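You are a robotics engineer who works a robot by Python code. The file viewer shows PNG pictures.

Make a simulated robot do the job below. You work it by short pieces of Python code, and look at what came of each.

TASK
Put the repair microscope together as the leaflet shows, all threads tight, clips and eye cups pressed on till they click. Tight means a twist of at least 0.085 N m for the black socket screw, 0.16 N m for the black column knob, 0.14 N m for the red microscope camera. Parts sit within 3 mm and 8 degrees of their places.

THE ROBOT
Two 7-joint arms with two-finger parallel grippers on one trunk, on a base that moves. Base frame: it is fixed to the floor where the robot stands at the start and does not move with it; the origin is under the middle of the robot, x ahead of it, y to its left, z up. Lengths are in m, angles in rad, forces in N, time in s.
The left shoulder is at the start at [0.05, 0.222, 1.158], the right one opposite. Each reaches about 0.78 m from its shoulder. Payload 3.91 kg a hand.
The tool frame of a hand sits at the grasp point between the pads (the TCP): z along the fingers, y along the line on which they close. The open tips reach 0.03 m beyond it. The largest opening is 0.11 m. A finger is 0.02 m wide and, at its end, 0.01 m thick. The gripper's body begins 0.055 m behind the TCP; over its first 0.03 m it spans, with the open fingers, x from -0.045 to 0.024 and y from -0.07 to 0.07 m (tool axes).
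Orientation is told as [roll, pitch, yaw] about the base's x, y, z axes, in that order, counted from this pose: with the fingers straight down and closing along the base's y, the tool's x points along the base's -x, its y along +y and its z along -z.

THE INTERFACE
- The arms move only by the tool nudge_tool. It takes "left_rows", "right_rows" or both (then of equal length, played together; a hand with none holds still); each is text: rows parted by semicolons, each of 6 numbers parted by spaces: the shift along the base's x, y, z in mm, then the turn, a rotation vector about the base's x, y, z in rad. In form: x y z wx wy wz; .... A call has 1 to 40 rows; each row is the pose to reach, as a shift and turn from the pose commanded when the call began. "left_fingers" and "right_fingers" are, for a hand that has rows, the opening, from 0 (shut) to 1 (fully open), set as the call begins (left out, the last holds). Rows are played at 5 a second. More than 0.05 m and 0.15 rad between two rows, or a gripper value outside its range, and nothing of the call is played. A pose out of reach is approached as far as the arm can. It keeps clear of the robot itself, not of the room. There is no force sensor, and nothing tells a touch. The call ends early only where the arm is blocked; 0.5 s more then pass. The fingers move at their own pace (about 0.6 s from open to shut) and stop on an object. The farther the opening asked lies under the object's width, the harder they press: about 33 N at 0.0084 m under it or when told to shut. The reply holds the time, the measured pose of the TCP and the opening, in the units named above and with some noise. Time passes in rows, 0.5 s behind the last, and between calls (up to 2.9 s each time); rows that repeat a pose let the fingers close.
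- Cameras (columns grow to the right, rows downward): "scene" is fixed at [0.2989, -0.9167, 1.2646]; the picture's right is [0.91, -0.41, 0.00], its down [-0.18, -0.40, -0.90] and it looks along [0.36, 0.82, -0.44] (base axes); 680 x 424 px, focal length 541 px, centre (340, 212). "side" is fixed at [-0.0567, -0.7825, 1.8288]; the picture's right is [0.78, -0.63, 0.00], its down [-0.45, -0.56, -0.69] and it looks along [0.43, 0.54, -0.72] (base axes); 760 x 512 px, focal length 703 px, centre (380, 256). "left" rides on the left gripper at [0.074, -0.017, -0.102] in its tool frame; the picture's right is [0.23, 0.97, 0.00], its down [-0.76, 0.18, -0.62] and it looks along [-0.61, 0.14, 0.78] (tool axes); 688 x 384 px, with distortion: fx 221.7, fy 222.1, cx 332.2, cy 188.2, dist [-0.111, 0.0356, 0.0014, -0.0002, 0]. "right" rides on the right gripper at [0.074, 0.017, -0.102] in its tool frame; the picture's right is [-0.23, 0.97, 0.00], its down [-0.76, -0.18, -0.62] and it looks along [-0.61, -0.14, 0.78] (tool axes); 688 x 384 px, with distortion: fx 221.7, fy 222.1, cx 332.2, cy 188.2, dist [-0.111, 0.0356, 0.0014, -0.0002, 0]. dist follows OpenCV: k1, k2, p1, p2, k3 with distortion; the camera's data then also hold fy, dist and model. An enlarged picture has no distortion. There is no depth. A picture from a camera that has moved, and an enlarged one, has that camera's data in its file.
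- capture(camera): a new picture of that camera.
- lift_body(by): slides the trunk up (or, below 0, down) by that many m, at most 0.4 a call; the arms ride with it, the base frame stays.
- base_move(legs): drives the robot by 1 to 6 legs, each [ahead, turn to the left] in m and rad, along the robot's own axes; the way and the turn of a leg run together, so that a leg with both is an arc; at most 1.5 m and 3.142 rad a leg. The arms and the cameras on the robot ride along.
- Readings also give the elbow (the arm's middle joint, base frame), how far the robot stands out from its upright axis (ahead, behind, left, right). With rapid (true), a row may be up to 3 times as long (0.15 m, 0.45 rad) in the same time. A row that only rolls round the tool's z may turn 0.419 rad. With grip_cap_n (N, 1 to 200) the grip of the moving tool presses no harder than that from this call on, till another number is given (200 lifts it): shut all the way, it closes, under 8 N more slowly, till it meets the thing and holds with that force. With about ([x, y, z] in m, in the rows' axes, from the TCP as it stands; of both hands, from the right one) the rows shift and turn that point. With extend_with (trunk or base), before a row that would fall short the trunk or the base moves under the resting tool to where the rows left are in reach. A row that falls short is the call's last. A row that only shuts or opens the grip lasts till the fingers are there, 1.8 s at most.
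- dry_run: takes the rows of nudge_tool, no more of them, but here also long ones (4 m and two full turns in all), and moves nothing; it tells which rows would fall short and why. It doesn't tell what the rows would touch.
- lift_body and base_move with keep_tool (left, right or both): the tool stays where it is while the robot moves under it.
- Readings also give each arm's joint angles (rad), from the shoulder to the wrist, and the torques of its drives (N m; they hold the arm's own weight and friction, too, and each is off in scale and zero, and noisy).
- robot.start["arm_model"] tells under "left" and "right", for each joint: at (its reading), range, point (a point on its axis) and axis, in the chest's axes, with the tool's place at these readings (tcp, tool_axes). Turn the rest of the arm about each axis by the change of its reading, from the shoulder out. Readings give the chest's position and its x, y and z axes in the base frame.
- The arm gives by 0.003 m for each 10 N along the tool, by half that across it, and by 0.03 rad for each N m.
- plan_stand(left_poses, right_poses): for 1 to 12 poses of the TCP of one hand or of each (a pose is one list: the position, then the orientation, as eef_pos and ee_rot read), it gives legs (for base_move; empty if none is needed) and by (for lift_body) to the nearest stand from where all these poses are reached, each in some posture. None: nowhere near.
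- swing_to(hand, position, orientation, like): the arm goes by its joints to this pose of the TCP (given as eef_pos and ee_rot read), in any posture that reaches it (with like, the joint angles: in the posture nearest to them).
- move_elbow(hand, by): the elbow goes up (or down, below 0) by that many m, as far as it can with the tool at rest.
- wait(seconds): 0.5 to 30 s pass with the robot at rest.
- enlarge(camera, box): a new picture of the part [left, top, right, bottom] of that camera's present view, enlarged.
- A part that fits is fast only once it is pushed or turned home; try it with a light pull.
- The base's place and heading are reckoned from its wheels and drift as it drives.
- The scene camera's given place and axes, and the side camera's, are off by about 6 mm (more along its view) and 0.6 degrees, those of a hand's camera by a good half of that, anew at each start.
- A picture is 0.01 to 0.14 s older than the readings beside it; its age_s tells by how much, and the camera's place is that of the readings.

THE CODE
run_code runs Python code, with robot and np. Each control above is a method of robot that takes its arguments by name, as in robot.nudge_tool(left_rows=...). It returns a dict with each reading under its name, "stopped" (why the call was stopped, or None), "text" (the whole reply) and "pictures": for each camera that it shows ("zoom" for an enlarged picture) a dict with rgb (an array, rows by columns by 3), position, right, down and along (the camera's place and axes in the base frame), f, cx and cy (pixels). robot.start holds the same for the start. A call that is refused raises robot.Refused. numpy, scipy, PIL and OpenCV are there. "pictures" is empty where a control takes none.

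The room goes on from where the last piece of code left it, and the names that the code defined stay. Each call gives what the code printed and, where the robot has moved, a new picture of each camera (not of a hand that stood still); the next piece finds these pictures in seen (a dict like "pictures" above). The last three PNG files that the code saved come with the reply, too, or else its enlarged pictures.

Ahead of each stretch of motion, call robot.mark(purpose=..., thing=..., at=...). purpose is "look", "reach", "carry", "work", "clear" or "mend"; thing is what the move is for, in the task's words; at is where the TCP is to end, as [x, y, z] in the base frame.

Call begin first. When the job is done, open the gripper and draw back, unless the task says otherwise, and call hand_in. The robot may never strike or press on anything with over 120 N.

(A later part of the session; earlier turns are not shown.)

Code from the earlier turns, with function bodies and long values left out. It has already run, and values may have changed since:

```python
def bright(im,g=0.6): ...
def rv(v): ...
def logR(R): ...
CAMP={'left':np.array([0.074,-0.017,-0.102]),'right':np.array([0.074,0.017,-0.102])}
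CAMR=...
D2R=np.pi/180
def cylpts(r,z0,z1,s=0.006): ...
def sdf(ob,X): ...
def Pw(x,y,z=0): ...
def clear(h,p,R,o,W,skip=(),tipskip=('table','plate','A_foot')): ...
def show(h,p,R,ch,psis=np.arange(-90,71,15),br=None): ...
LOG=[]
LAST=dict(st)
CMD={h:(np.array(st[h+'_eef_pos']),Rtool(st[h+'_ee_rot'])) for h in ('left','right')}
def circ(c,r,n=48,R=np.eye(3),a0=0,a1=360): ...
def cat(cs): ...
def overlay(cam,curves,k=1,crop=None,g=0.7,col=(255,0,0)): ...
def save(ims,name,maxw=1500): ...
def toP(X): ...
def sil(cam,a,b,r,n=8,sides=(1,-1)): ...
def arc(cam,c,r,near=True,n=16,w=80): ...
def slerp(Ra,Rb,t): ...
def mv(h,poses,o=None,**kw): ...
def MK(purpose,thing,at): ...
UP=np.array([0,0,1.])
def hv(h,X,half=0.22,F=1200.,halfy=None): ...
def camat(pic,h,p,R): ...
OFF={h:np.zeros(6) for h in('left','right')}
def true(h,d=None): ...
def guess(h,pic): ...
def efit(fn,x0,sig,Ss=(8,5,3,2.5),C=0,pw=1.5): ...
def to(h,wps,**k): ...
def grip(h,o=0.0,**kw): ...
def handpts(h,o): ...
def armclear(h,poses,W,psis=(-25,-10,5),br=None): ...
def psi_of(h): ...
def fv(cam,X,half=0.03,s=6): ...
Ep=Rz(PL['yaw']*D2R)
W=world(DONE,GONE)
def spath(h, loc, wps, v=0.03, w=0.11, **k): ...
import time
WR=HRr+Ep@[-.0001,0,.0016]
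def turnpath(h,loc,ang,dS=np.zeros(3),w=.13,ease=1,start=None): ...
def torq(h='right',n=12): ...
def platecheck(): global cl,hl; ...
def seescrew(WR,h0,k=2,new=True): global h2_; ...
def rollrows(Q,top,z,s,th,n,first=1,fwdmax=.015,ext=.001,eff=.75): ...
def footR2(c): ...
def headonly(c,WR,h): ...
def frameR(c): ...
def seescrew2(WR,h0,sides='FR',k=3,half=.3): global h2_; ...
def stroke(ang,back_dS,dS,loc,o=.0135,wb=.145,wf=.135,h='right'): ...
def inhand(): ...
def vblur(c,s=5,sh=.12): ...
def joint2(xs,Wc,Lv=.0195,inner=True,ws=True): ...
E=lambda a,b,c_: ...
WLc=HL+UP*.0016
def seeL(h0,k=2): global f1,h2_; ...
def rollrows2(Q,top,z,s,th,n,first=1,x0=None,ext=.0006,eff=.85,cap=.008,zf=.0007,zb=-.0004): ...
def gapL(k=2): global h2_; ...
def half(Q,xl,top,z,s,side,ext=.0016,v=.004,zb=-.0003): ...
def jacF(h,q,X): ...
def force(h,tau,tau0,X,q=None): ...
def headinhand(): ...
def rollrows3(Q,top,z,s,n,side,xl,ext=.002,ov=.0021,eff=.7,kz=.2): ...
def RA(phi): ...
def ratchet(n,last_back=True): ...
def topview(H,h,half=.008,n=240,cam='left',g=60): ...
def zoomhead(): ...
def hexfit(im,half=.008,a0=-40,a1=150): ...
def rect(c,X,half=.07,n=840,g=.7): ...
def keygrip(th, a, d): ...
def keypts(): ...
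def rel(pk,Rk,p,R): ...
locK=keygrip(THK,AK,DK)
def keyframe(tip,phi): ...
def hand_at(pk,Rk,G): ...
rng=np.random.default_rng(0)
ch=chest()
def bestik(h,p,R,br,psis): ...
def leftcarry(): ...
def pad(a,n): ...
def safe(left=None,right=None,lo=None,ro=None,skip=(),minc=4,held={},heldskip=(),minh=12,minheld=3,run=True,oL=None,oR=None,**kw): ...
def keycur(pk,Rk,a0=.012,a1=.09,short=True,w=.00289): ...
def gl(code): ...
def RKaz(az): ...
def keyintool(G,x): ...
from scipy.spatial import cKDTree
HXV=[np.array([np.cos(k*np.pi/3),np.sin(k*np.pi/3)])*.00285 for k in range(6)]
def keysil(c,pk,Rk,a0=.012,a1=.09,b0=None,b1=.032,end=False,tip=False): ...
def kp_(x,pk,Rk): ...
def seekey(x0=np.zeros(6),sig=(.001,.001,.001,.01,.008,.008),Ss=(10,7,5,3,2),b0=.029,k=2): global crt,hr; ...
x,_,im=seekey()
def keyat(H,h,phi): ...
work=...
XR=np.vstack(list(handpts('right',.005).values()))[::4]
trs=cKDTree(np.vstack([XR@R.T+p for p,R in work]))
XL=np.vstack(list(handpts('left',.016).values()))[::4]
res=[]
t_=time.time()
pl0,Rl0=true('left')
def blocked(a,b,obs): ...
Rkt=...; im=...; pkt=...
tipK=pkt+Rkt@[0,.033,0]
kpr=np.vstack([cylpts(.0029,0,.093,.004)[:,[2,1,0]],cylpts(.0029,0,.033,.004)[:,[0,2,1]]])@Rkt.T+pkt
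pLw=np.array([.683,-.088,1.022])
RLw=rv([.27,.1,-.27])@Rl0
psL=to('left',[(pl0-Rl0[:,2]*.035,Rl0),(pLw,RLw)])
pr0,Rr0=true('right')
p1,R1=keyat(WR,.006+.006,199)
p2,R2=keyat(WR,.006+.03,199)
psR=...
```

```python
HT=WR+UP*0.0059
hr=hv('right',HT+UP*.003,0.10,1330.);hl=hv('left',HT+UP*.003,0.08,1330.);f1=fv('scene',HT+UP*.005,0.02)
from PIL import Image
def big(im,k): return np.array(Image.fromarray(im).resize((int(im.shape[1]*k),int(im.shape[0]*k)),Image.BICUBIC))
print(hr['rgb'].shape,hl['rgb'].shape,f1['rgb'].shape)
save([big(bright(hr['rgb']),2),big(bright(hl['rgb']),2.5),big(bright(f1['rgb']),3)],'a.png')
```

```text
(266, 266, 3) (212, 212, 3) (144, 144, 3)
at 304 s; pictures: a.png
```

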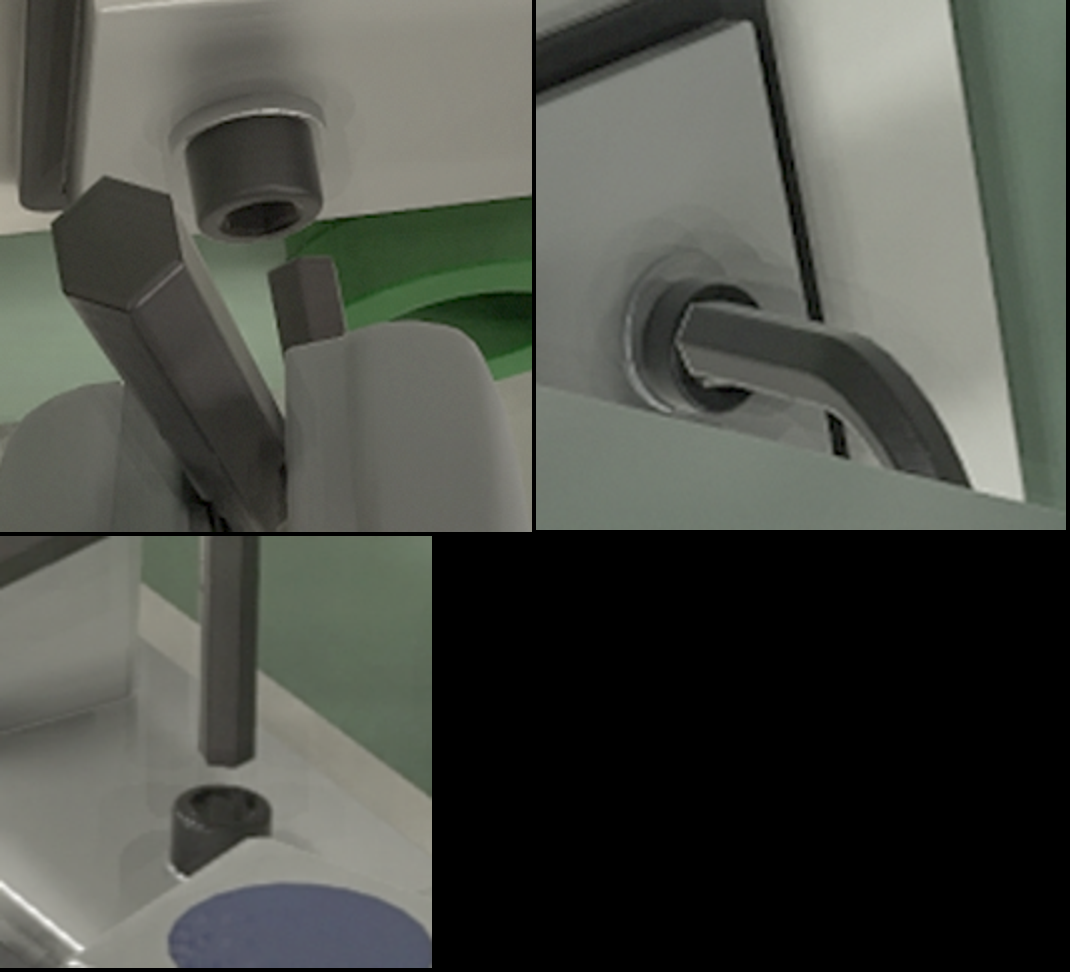

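```python
def shiftcam(c,a,b):
    q=dict(c);q['position']=c['position']+a*c['right']+b*c['down'];return q
def camsnow(H,up=.003):
    hr=hv('right',H+UP*up,0.10,1330.);hl=hv('left',H+UP*up,0.08,1330.);f1=fv('scene',H+UP*.005,0.02)
    return camat(hr,'right',*true('right')),camat(hl,'left',*true('left')),f1
cr,cl,f1=camsnow(HT)
p_,R_=true('right');tp=p_+R_@tipK;Rk=R_@Rkt;pk=p_+R_@pkt
print('tip-head',(tp-HT)*1000,Rk[:,1])
def headc(c,H,near=True,far=True,s=True):
    o=[]
    if near: o.append(arc(c,H,.0046,True,10,70))
    if far: o.append(arc(c,H-UP*.0002,.0049,False,12,75))
    if s: o.append(sil(c,H-UP*.0055,H-UP*.0005,.005,6))
    return o
ims=[overlay(c,headc(c,HT)+keysil(c,pk,Rk,a0=None,b0=.02,b1=.0325,tip=True),k) for c,k in((cr,2),(cl,2.5),(f1,3))]
save(ims,'a.png')
```

```text
tip-head [0.  0.  6.1] [-0.  0. -1.]
at 304 s; pictures: a.png
```

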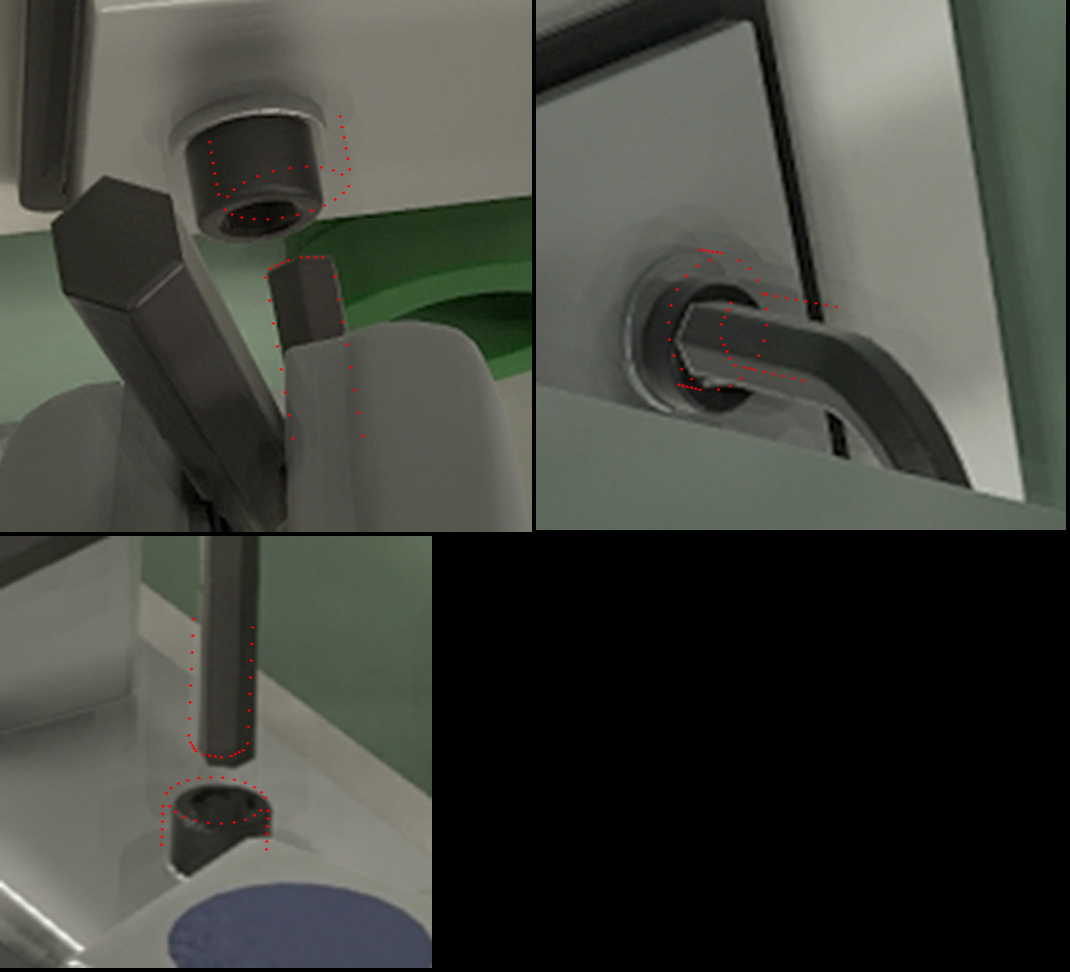

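```python
def tipfit(H,cams,x0,Ss=(7,5,3,2),left_side=True):
    cr,cl,f1=cams;p_,R_=true('right');tp0=p_+R_@tipK;Rk0=R_@Rkt
    def fn(x):
        d=x[:3];Rk=rv(x[3:6])@Rk0;tp=tp0+d;pk=tp-Rk[:,1]*.033
        # right camera rides with the key
        c1=dict(cr);Q=rv(x[3:6]);c1.update(position=tp+Q@(cr['position']-tp0),right=Q@cr['right'],down=Q@cr['down'],along=Q@cr['along']);c1=shiftcam(c1,*x[6:8])
        c2=shiftcam(cl,*x[8:10]);c3=shiftcam(f1,*x[10:12]);Hh=H+UP*x[12]
        o=[(c1,cat([arc(c1,Hh-UP*.0002,.0049,False,12,70),sil(c1,Hh-UP*.005,Hh-UP*.0007,.005,7),arc(c1,Hh-UP*.0059,.005,True,10,60)]+keysil(c1,pk,Rk,a0=None,b0=.0285,b1=.0325,tip=True))),
           (c2,cat([circ(Hh-UP*.0002,.0049,8,a0=az2+95,a1=az2+150),circ(Hh-UP*.0002,.0049,8,a0=az2-150,a1=az2-100),arc(c2,Hh-UP*.0059,.005,True,12,50)]+keysil(c2,pk,Rk,a0=None,b0=.012,b1=.0325,tip=True))),
           (c3,cat([arc(c3,Hh-UP*.0002,.0049,False,12,75),sil(c3,Hh-UP*.004,Hh-UP*.0005,.005,6)]+keysil(c3,pk,Rk,a0=None,b0=.012,b1=.0325,tip=True)))]
        return o
    d=cl['position']-H;az2=np.arctan2(d[1],d[0])/D2R
    x,i=efit(fn,x0,[.002]*3+[.006]*3+[.0002]*2+[.002]*4+[.0003],Ss)
    print(i,'tip-head mm',np.round((tp0+x[:3]-H-UP*x[12])*1000,2),'rot mrad',np.round(x[3:6]*1000,1),'shifts',np.round(x[6:]*1000,2))
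    return x,[overlay(c,[cur],k) for (c,cur),k in zip(fn(x),(2,2.5,3))]
print(cr['right'],cr['down'],cl['right'],cl['down'],f1['right'],f1['down'],cl['position']-HT,cr['position']-HT)
# start values from the picture
A=[];b=[]
for c,duv in ((cr,np.array([27,-21])/2),(cl,np.array([-43+9,8-22])/2.5),(f1,np.array([7-6,10-9])/3)):
    z=(HT-c['position'])@c['along'];A+=[c['right']*c['f']/z,c['down']*c['f']/z];b+=list(duv)
d0,*_=np.linalg.lstsq(np.array(A),np.array(b),rcond=None);print(d0*1000,np.array(A)@d0-b)
```

```text
[-0.1702  0.9721  0.1618] [ 0.1533 -0.136   0.9788] [-0.1842 -0.8928  0.411 ] [-0.7252  0.4057  0.5563] [ 0.9186 -0.395  -0.0095] [-0.1833 -0.4045 -0.896 ] [0.0571 0.1413 0.3045] [-0.1851 -0.0493  0.0796]
[ 1.4659  2.475  -1.5211] [-0.7706 -0.167  -0.8654  1.3828  1.0047 -0.0084]
at 304 s; pictures: none, as the robot has not moved
```

```python
def sh0(c,duv):
    z=(HT-c['position'])@c['along'];return -np.array(duv)*z/c['f']
x0=np.r_[d0,0,0,0,0,0,sh0(cl,np.array([-9,22])/2.5),sh0(f1,np.array([6,9])/3),0]
x,ims=tipfit(HT,(cr,cl,f1),x0);save(ims,'a.png')
```

```text
{'inl': 0.62, 'rms': 0.5} tip-head mm [1.6  2.57 3.88] rot mrad [-0.6 -1.4 -0. ] shifts [-0.2  -0.08  0.26 -2.11 -0.81 -0.69  0.03]
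at 304 s; pictures: a.png
```

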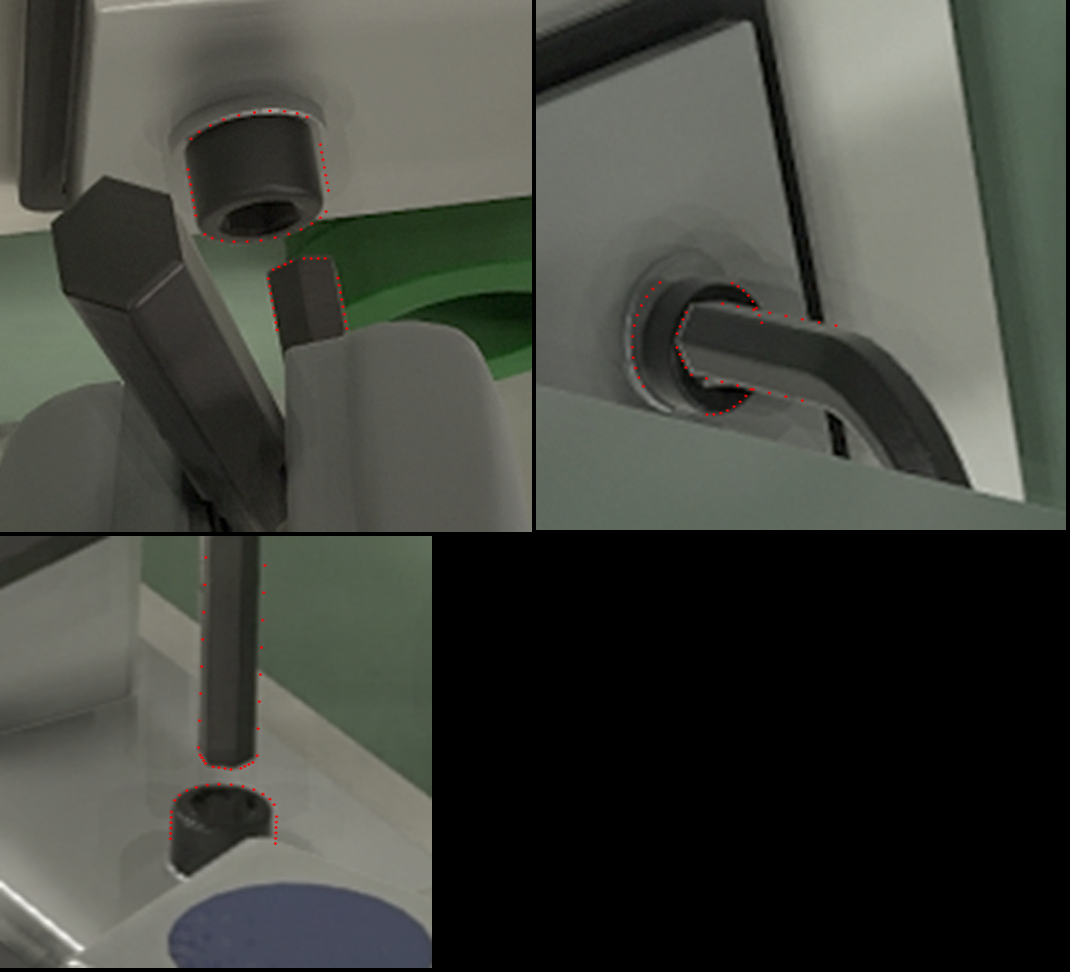

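```python
HXV0=[v.copy() for v in HXV]
def tipfit(H,cams,x0,Ss=(6,4,3,2),tipvis=True,b1=.0325,ssig=(.0002,.04),zs=.002):
    cr,cl,f1=cams;p_,R_=true('right');tp0=p_+R_@tipK;Rk0=R_@Rkt
    d=cl['position']-H;az2=np.arctan2(d[1],d[0])/D2R
    def fn(x):
        global HXV
        HXV=[v*x[14] for v in HXV0];r=x[13]
        d=x[:3];Rk=rv(x[3:6])@Rk0;tp=tp0+d;pk=tp-Rk[:,1]*.033
        c1=dict(cr);Q=rv(x[3:6]);c1.update(position=tp+Q@(cr['position']-tp0),right=Q@cr['right'],down=Q@cr['down'],along=Q@cr['along']);c1=shiftcam(c1,*x[6:8])
        c2=shiftcam(cl,*x[8:10]);c3=shiftcam(f1,*x[10:12]);Hh=H+UP*x[12]
        o=[(c1,cat([arc(c1,Hh-UP*.0002,r-.0001,False,12,70),sil(c1,Hh-UP*.005,Hh-UP*.0007,r,7),arc(c1,Hh-UP*.0059,r,True,10,60)]+keysil(c1,pk,Rk,a0=None,b0=.0285,b1=b1,tip=tipvis))),
           (c2,cat([circ(Hh-UP*.0002,r-.0001,8,a0=az2+95,a1=az2+150),circ(Hh-UP*.0002,r-.0001,8,a0=az2-150,a1=az2-100),arc(c2,Hh-UP*.0059,r,True,12,50)]+keysil(c2,pk,Rk,a0=None,b0=.012,b1=b1,tip=tipvis))),
           (c3,cat([arc(c3,Hh-UP*.0002,r-.0001,False,12,75),sil(c3,Hh-UP*.004,Hh-UP*.0005,r,6)]+keysil(c3,pk,Rk,a0=None,b0=.012,b1=b1,tip=tipvis)))]
        HXV=HXV0;return o
    x,i=efit(fn,x0,[.002,.002,zs]+[.006]*3+[.0002]*2+[.002]*4+[.0003]+list(ssig),Ss)
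    print(i,'tip-head mm',np.round((tp0+x[:3]-H-UP*x[12])*1000,2),'rot mrad',np.round(x[3:6]*1000,1),'shifts',np.round(x[6:14]*1000,2),round(x[14],3))
    return x,[overlay(c,[cur],k) for (c,cur),k in zip(fn(x),(2,2.5,3))]
x1,ims=tipfit(HT,(cr,cl,f1),np.r_[x,.0048,.95]);x1,ims=tipfit(HT,(cr,cl,f1),x1);save(ims,'a.png')
```

```text
{'inl': 0.8, 'rms': 0.37} tip-head mm [1.98 2.97 3.66] rot mrad [-1.7 -2.8  0.4] shifts [-0.22 -0.05 -0.28 -2.28 -0.6  -0.65  0.05  4.73] 0.981
{'inl': 0.79, 'rms': 0.34} tip-head mm [1.95 2.99 3.67] rot mrad [-2.3 -3.8  0.6] shifts [-0.25 -0.05 -0.29 -2.27 -0.62 -0.65  0.06  4.73] 0.997
at 304 s; pictures: a.png
```

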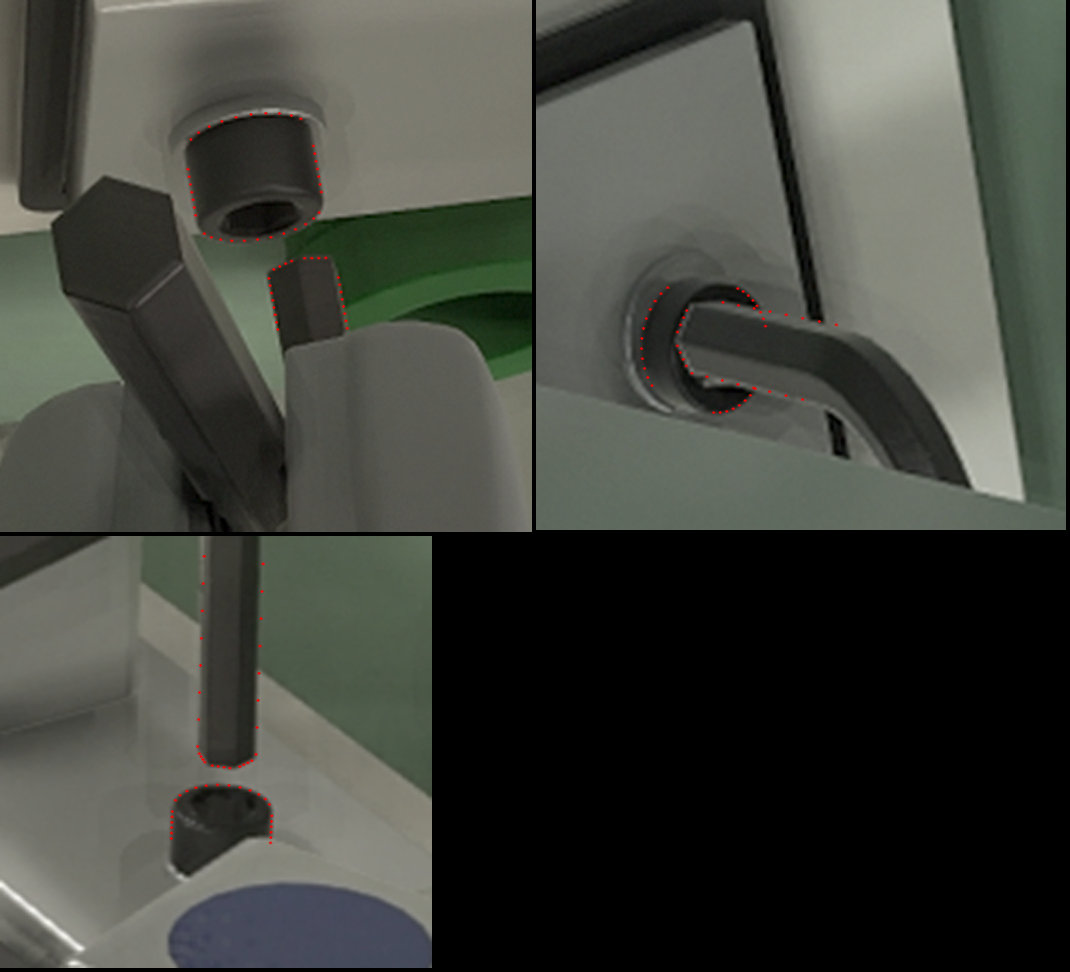

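```python
def shiftrows(h,d,n=2):
    p,R=CMD[h];return [(p+np.asarray(d)*(i+1)/n,R) for i in range(n)]
p,R=CMD['right'];d=np.array([-1.95,-2.99,-2.5])*1e-3
MK('reach','right socket screw, with the hex key',true('right')[0]+d)
mv('right',shiftrows('right',d,2))
cams=camsnow(HT);x2,ims=tipfit(HT,cams,x1);x2,ims=tipfit(HT,cams,x2,Ss=(3,2));save(ims,'a.png');tau0=np.array(LAST['right_joint torques'])
```

```text
t=305.0 right pos [ 0.6415 -0.233   0.8695] err mm [0.9 0.6 0.4] mrad [-1. -4.  5.] open 0.0035 q [ 0.54  0.97 -1.04  2.25  0.33 -1.07  0.93] tau [5.77, 4.37, 5.52, 4.39, -0.28, 0.49, 0.09]
{'inl': 0.82, 'rms': 0.31} tip-head mm [ 0.35 -0.5   1.65] rot mrad [-3.  -4.9  0.6] shifts [-0.23  0.13 -0.31 -2.24 -0.59 -0.75  0.05  4.74] 1.015
{'inl': 0.83, 'rms': 0.32} tip-head mm [ 0.34 -0.5   1.62] rot mrad [-3.7 -6.   0.5] shifts [-0.23  0.16 -0.32 -2.23 -0.59 -0.74  0.05  4.75] 1.017
at 305 s; pictures: scene, right, side, a.png
```

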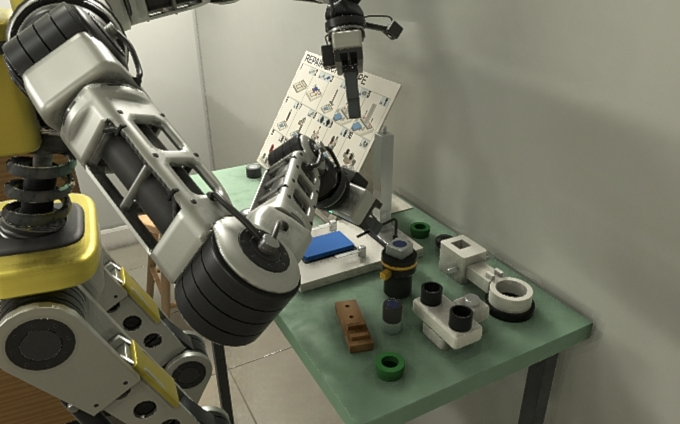

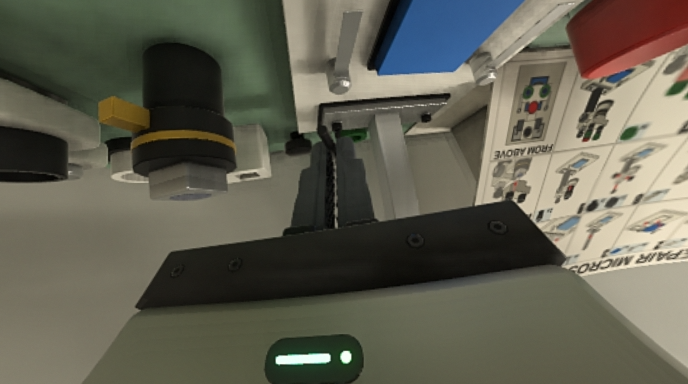

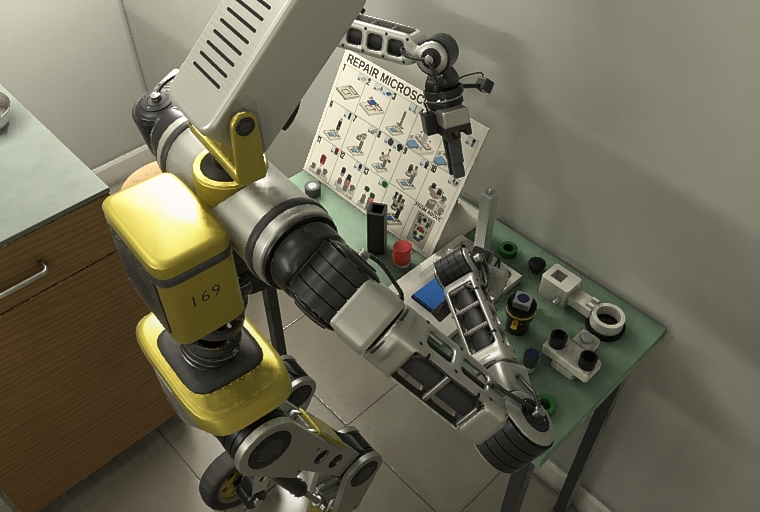

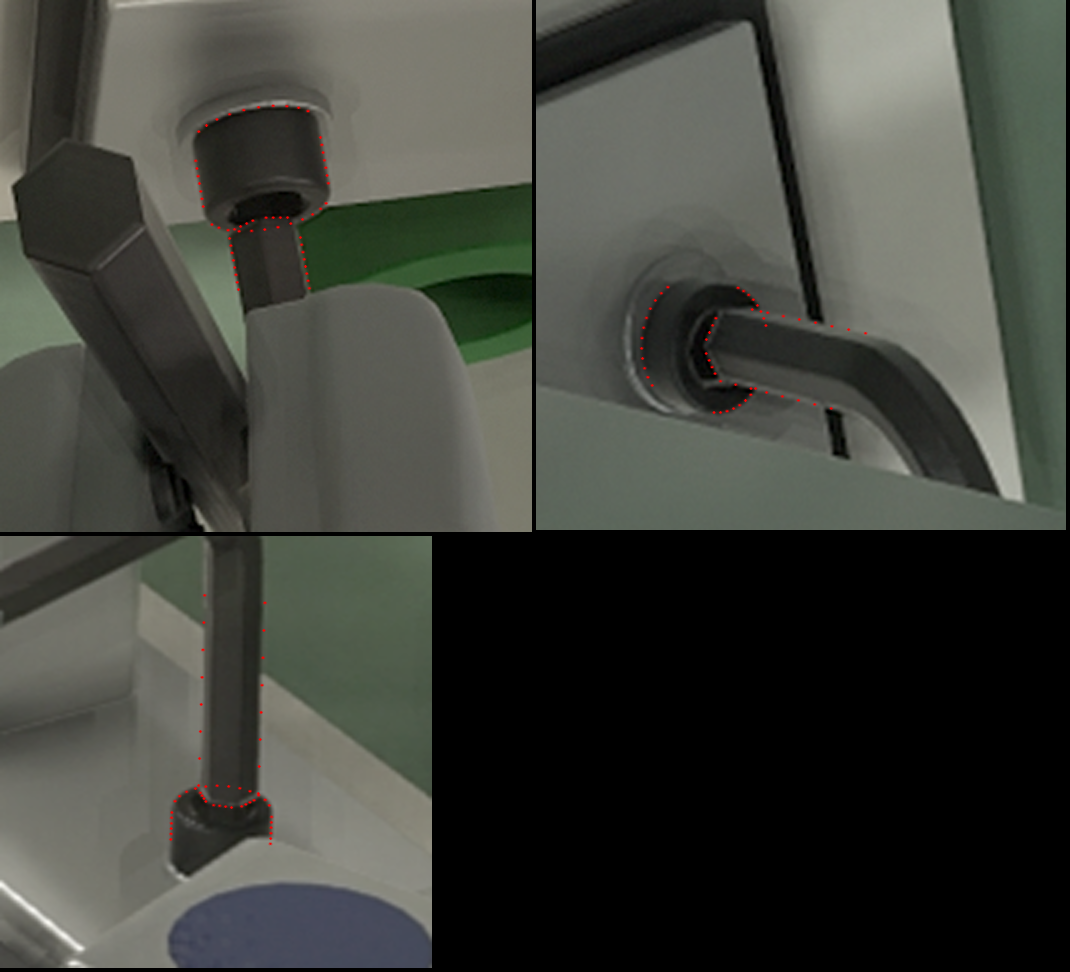

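```python
p,R=CMD['right'];d1=np.array([-.3,.2,-1.0])*1e-3;d2=np.array([-.3,.2,-2.8])*1e-3
MK('work','right socket screw, with the hex key',true('right')[0]+d2)
mv('right',[(p+d1,R),(p+d2,R)])
cams=camsnow(HT);x3,ims=tipfit(HT,cams,x2,tipvis=False,b1=.030,zs=.0001);save(ims,'a.png');print(force('right',LAST['right_joint torques'],tau0,HT)[0])
```

```text
t=305.6 right pos [ 0.6399 -0.2326  0.8667] err mm [-0.4  0.8  0.4] mrad [ 0. -3.  7.] open 0.0035 q [ 0.53  0.97 -1.04  2.25  0.33 -1.06  0.93] tau [5.55, 4.23, 5.13, 3.91, -0.38, 0.44, 0.14]
{'inl': 0.82, 'rms': 0.34} tip-head mm [ 0.37 -0.2  -0.99] rot mrad [-4.  -5.5  0.5] shifts [-0.23  0.24 -0.42 -2.26 -0.62 -0.52 -0.12  4.75] 1.018
[-1.5783 -0.4064  1.536 ]
at 306 s; pictures: scene, side, a.png
```

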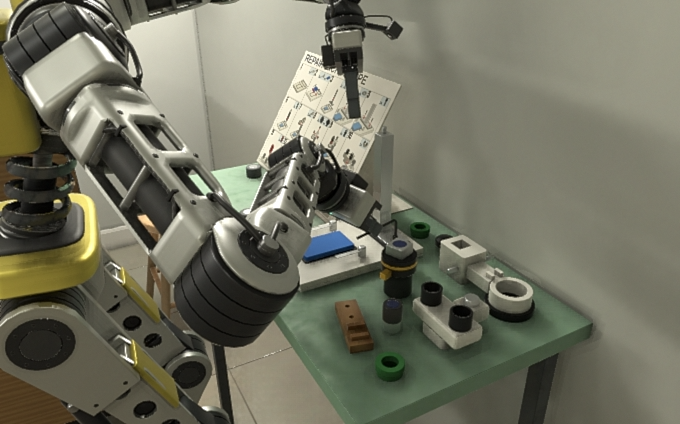

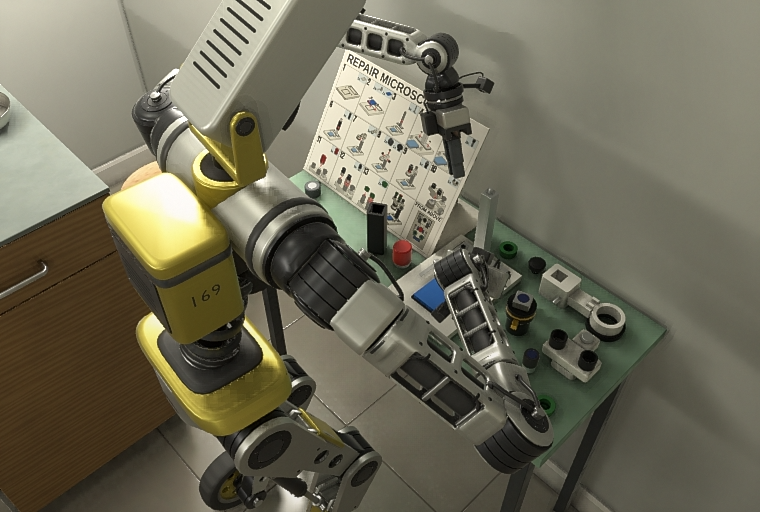

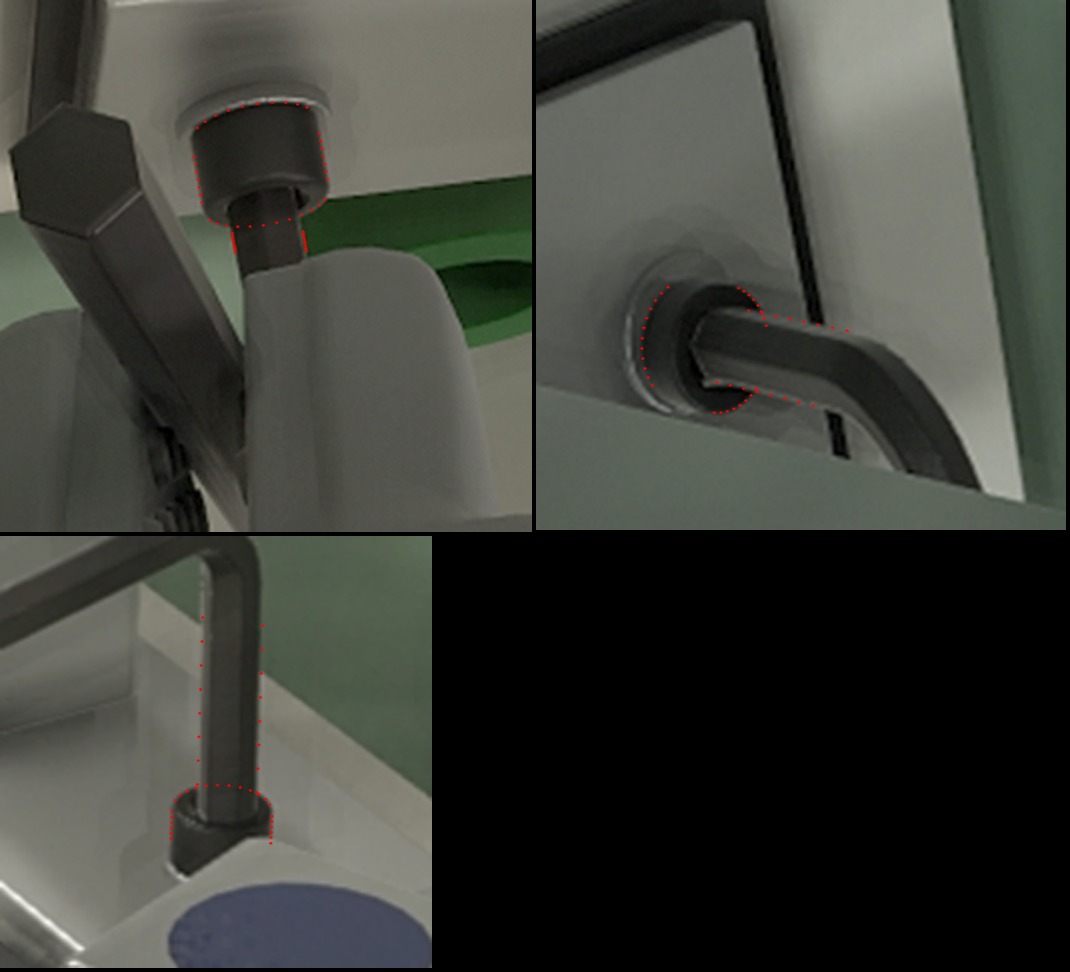

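```python
p,R=CMD['right'];d2=np.array([-.15,.05,-2.3])*1e-3
mv('right',shiftrows('right',d2,1))
camsB=camsnow(HT);x4,ims=tipfit(HT,camsB,x3,tipvis=False,b1=.0286,zs=.0001);save(ims,'a.png');print(force('right',LAST['right_joint torques'],tau0,HT)[0])
xk,(pk_,Rk_),im=seekey();save(im,'b.png');print(pk_-pkt,logR(Rk_@Rkt.T))
```

```text
t=306.2 right pos [ 0.6396 -0.2339  0.8626] err mm [-0.5 -0.5 -1.4] mrad [-1. -4.  6.] open 0.0035 q [ 0.52  0.97 -1.04  2.24  0.31 -1.05  0.93] tau [6.05, 4.46, 5.03, 3.83, -0.14, 0.1, 0.09]
{'inl': 0.82, 'rms': 0.32} tip-head mm [-0.27 -0.36 -3.54] rot mrad [-4.  -5.   0.4] shifts [ 0.05  0.09 -0.35 -2.25 -0.59 -0.71  0.11  4.76] 1.021
[0.0685 0.754  1.0676]
{'inl': 0.43, 'rms': 0.57} x=-0.0010 y=0.0004 z=-0.0002 rx=0.0060 ry=0.0029 rz=-0.0034
[0.0009 0.0001 0.0004] [-0.0007  0.0108 -0.0031]
at 306 s; pictures: scene, right, side, a.png, b.png
```

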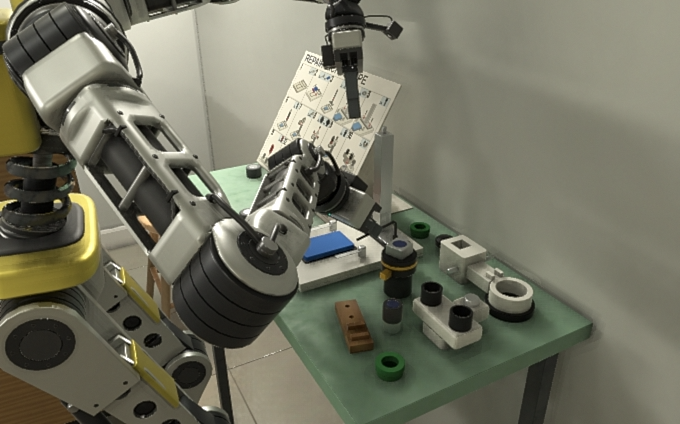

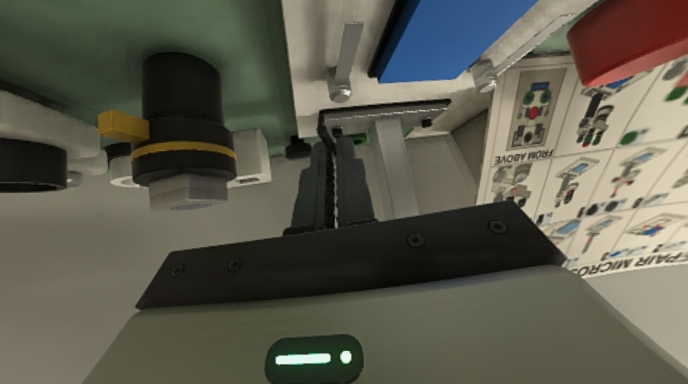

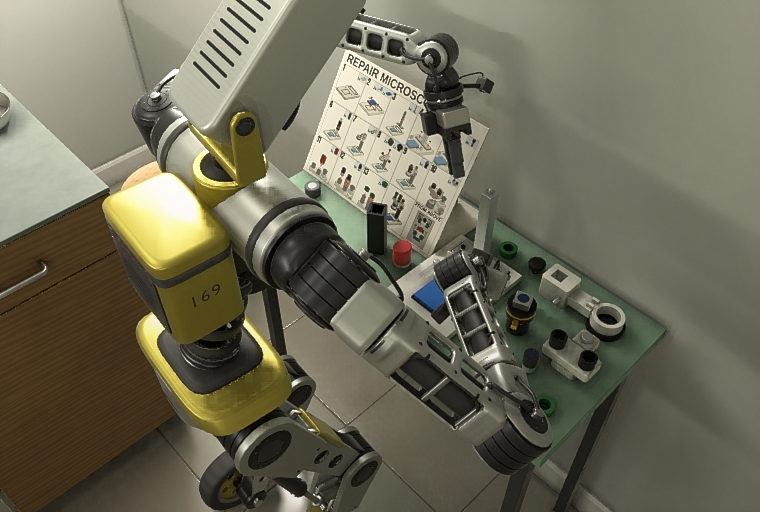

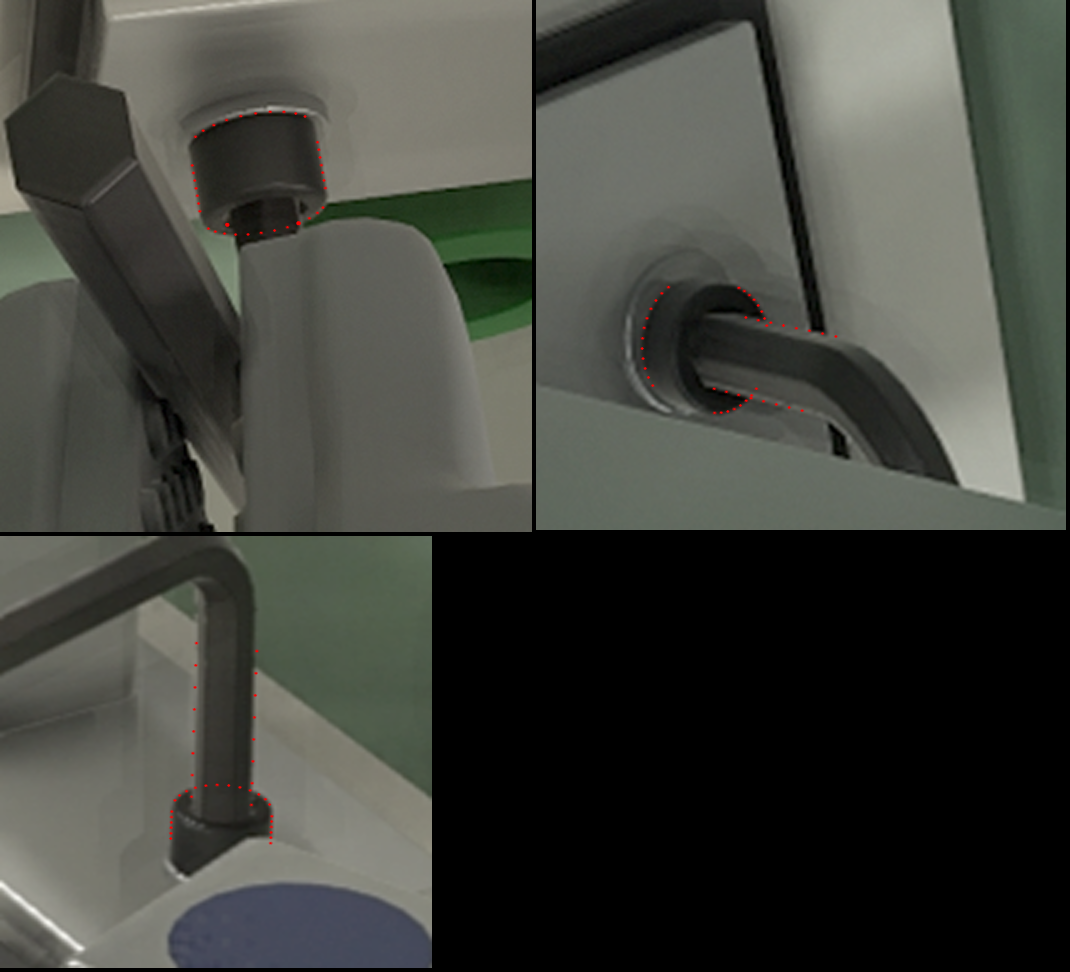

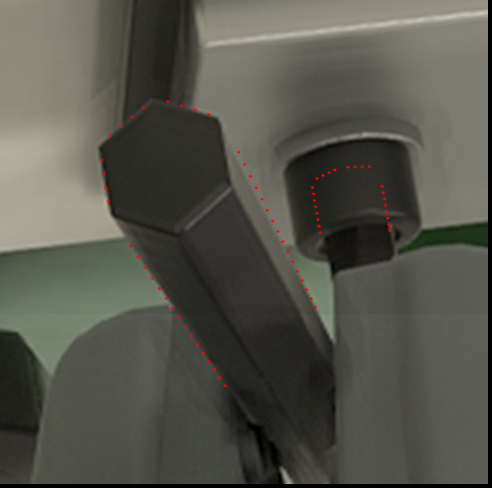

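```python
def keyview(H):
    hr=hv('right',true('right')[0]+true('right')[1]@tipK+UP*.006,0.14,1330.);hl=hv('left',H+UP*.003,0.06,1330.);f1=fv('scene',H+UP*.015,0.025)
    return hr,hl,f1
v0=keyview(HT);t0=np.array(LAST['right_joint torques']);PHI=199
ps=turnpath('right',tipK,-12,w=.07)
MK('work','right socket screw, tighten with the hex key',ps[-1][0])
safe(right=ps,minc=3);PHI-=12
v1=keyview(HT);print(np.array(LAST['right_joint torques'])-t0)
save([big(bright(c['rgb']),k) for v in (v0,v1) for c,k in zip(v,(1.1,2.5,2.2))],'a.png')
```

```text
right 4 rows; clear 22.3 ('tip', 'A_clipR') row 0.5; 
hands 115 row 4; every row is in reach
t=307.4 right pos [ 0.6377 -0.2169  0.8643] err mm [1.  2.1 0.3] mrad [-2.  2.  5.] open 0.0041 q [ 0.5   0.81 -1.04  2.25  0.15 -1.33  1.1 ] tau [5.31, 2.18, 4.25, 4.7, -0.05, 0.38, 0.29]
[-0.74 -2.28 -0.78  0.87  0.09  0.28  0.2 ]
at 307 s; pictures: scene, right, side, a.png
```

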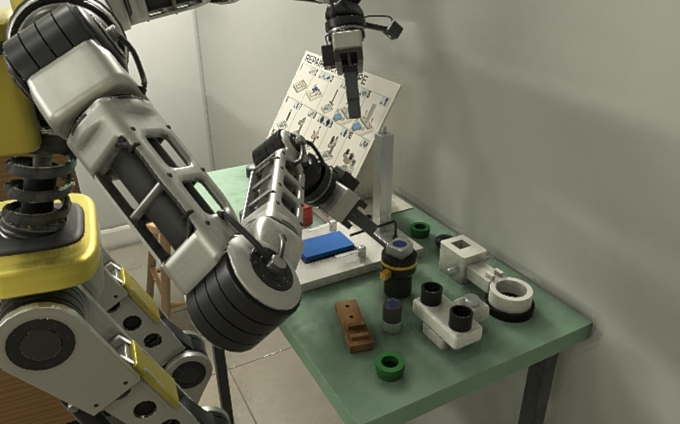

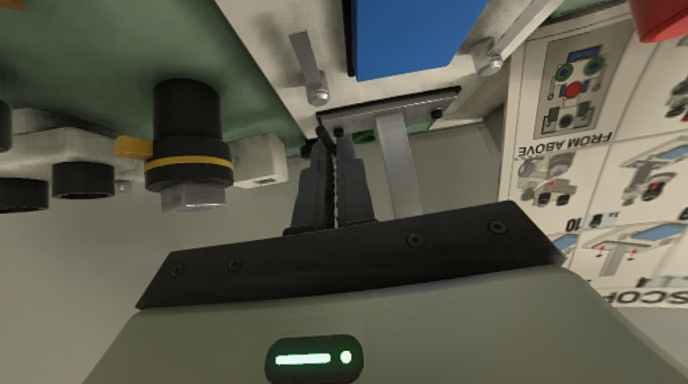

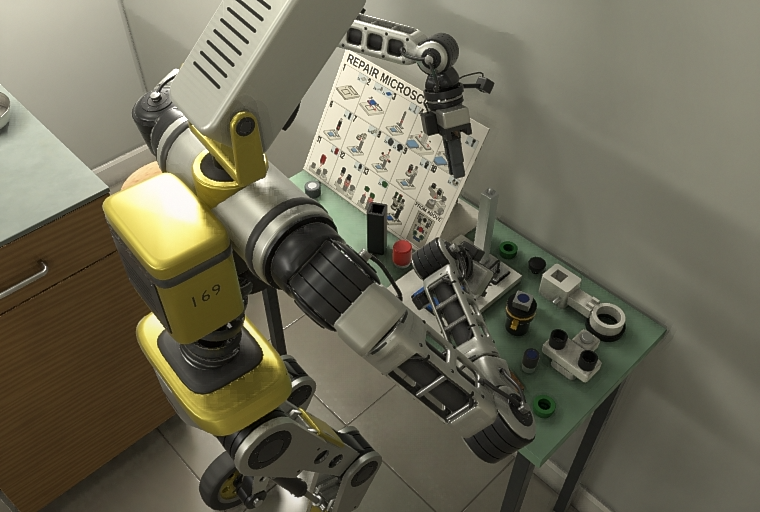

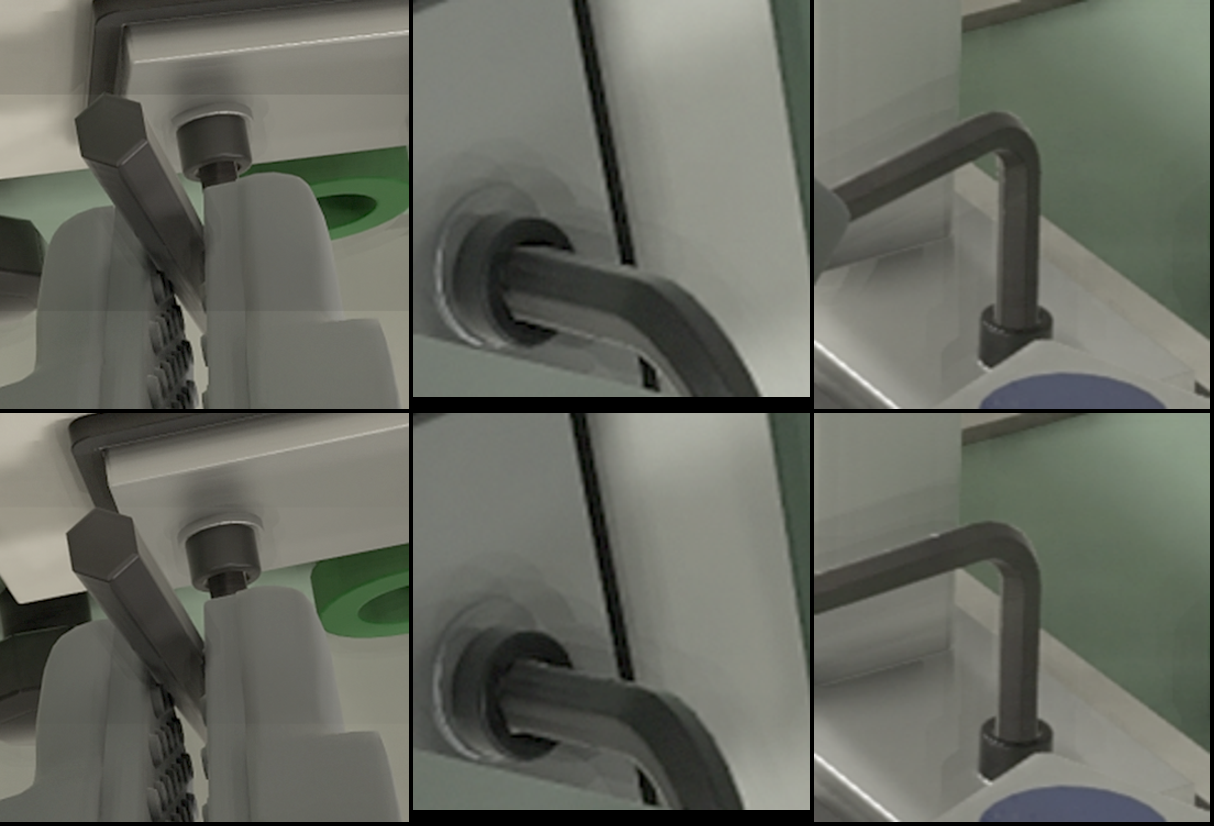

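```python
r=robot.capture(camera='scene');print([k for k in r if k!='pictures'])
print(r['text'][:600])
print([ (e['r'].get('time_s'),e['r'].get('right_joint torques'),e['r'].get('right_joint angles')[6]) for e in LOG[-8:]])
```

```text
['stopped', 'text', 'taken']
taken
[(299.9, [2.85, -0.14, 2.17, 6.38, -0.17, 0.61, 0.06], 1.693), (300.5, [2.06, -0.49, 1.96, 6.89, -0.26, 0.76, -0.01], 1.693), (301.1, [2.75, 0.48, 2.3, 6.43, -0.28, 0.73, 0.12], 1.693), (304.3, [6.04, 3.38, 5.28, 4.15, -0.44, 0.34, 0.13], 0.925), (305.0, [5.77, 4.37, 5.52, 4.39, -0.28, 0.49, 0.09], 0.927), (305.6, [5.55, 4.23, 5.13, 3.91, -0.38, 0.44, 0.14], 0.929), (306.2, [6.05, 4.46, 5.03, 3.83, -0.14, 0.1, 0.09], 0.93), (307.4, [5.31, 2.18, 4.25, 4.7, -0.05, 0.38, 0.29], 1.098)]
at 307 s; pictures: none, as the robot has not moved
```

```python
print(x4[:3]*1000)
OFF['right'][:3]+=x4[:3]*np.array([1,1,1])
HL=WLc+UP*.0059
ps=turnpath('right',tipK,4,w=.08,ease=0)
p1,R1=ps[-1];ps+= [(p1+UP*.004,R1),(p1+UP*.012,R1)]
def tipwp(S,phi):
    p,R=keyat(S,0,phi);return (S,R)
old=CMD['right'];CMD['right']=ps[-1]
wps=[tipwp(HT+UP*.022-Ep[:,0]*.012,190),tipwp(Pw(.048,-.020,.040),186),tipwp(Pw(.048,.020,.040),177),tipwp(HL+UP*.020-Ep[:,0]*.008,172),tipwp(HL+UP*.005,172)]
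ps2=spath('right',tipK,wps,v=.022,w=.1,ease=1.5);CMD['right']=old
print(len(ps2),toP(HT),toP(HL))
safe(right=ps+ps2,held={'right':kpr},heldskip=('A_scrR',),run=False)
```

```text
[ 2.1314  2.3797 -1.9322]
8 [ 0.0799 -0.045   0.0158] [0.08   0.045  0.0158]
right 11 rows; clear 21.1 ('tip', 'A_clipR') row 0.5; held (4.6, 'A_foot', 0.5); 
hands 71 row 10; every row is in reach
checked only
at 307 s; pictures: scene, side
```

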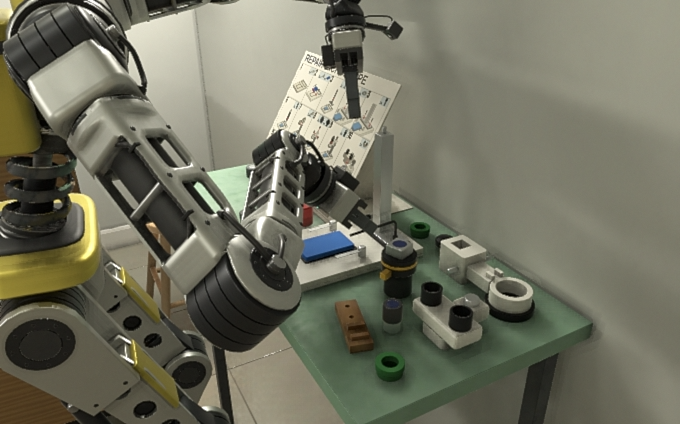

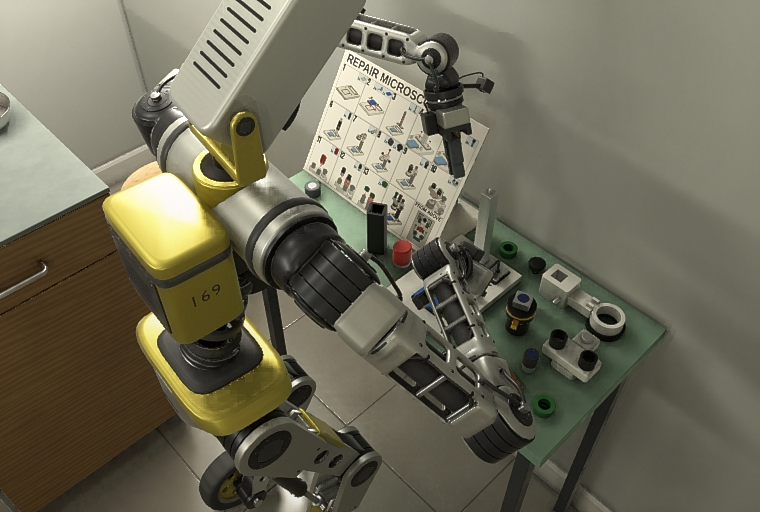

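```python
MK('reach','left socket screw, with the hex key',(ps2[-1][0]+OFF['right'][:3]))
ok=safe(right=ps+[ps[-1]][:0]+ps2,held={'right':kpr},heldskip=('A_scrR','A_foot'),minheld=3.5)
cams=camsnow(HL);p_,R_=true('right')
ims=[overlay(c,headc(c,HL)+keysil(c,p_+R_@pkt,R_@Rkt,a0=None,b0=.02,b1=.0325,tip=True),k) for c,k in zip(cams,(2,2.5,3))];save(ims,'a.png')
```

```text
right 11 rows; clear 21.1 ('tip', 'A_clipR') row 0.5; held (4.7, 'A_scrL', 11.0); 
hands 71 row 10; every row is in reach
t=310.0 right pos [ 0.63   -0.1103  0.8713] err mm [ 0.6  0.4 -1.1] mrad [-6. -2. -2.] open 0.004 q [ 0.57  0.29 -1.18  2.05 -0.12 -1.8   1.27] tau [6.96, -0.96, 4.45, 5.11, -0.44, 0.31, 0.06]
at 310 s; pictures: scene, right, side, a.png
```

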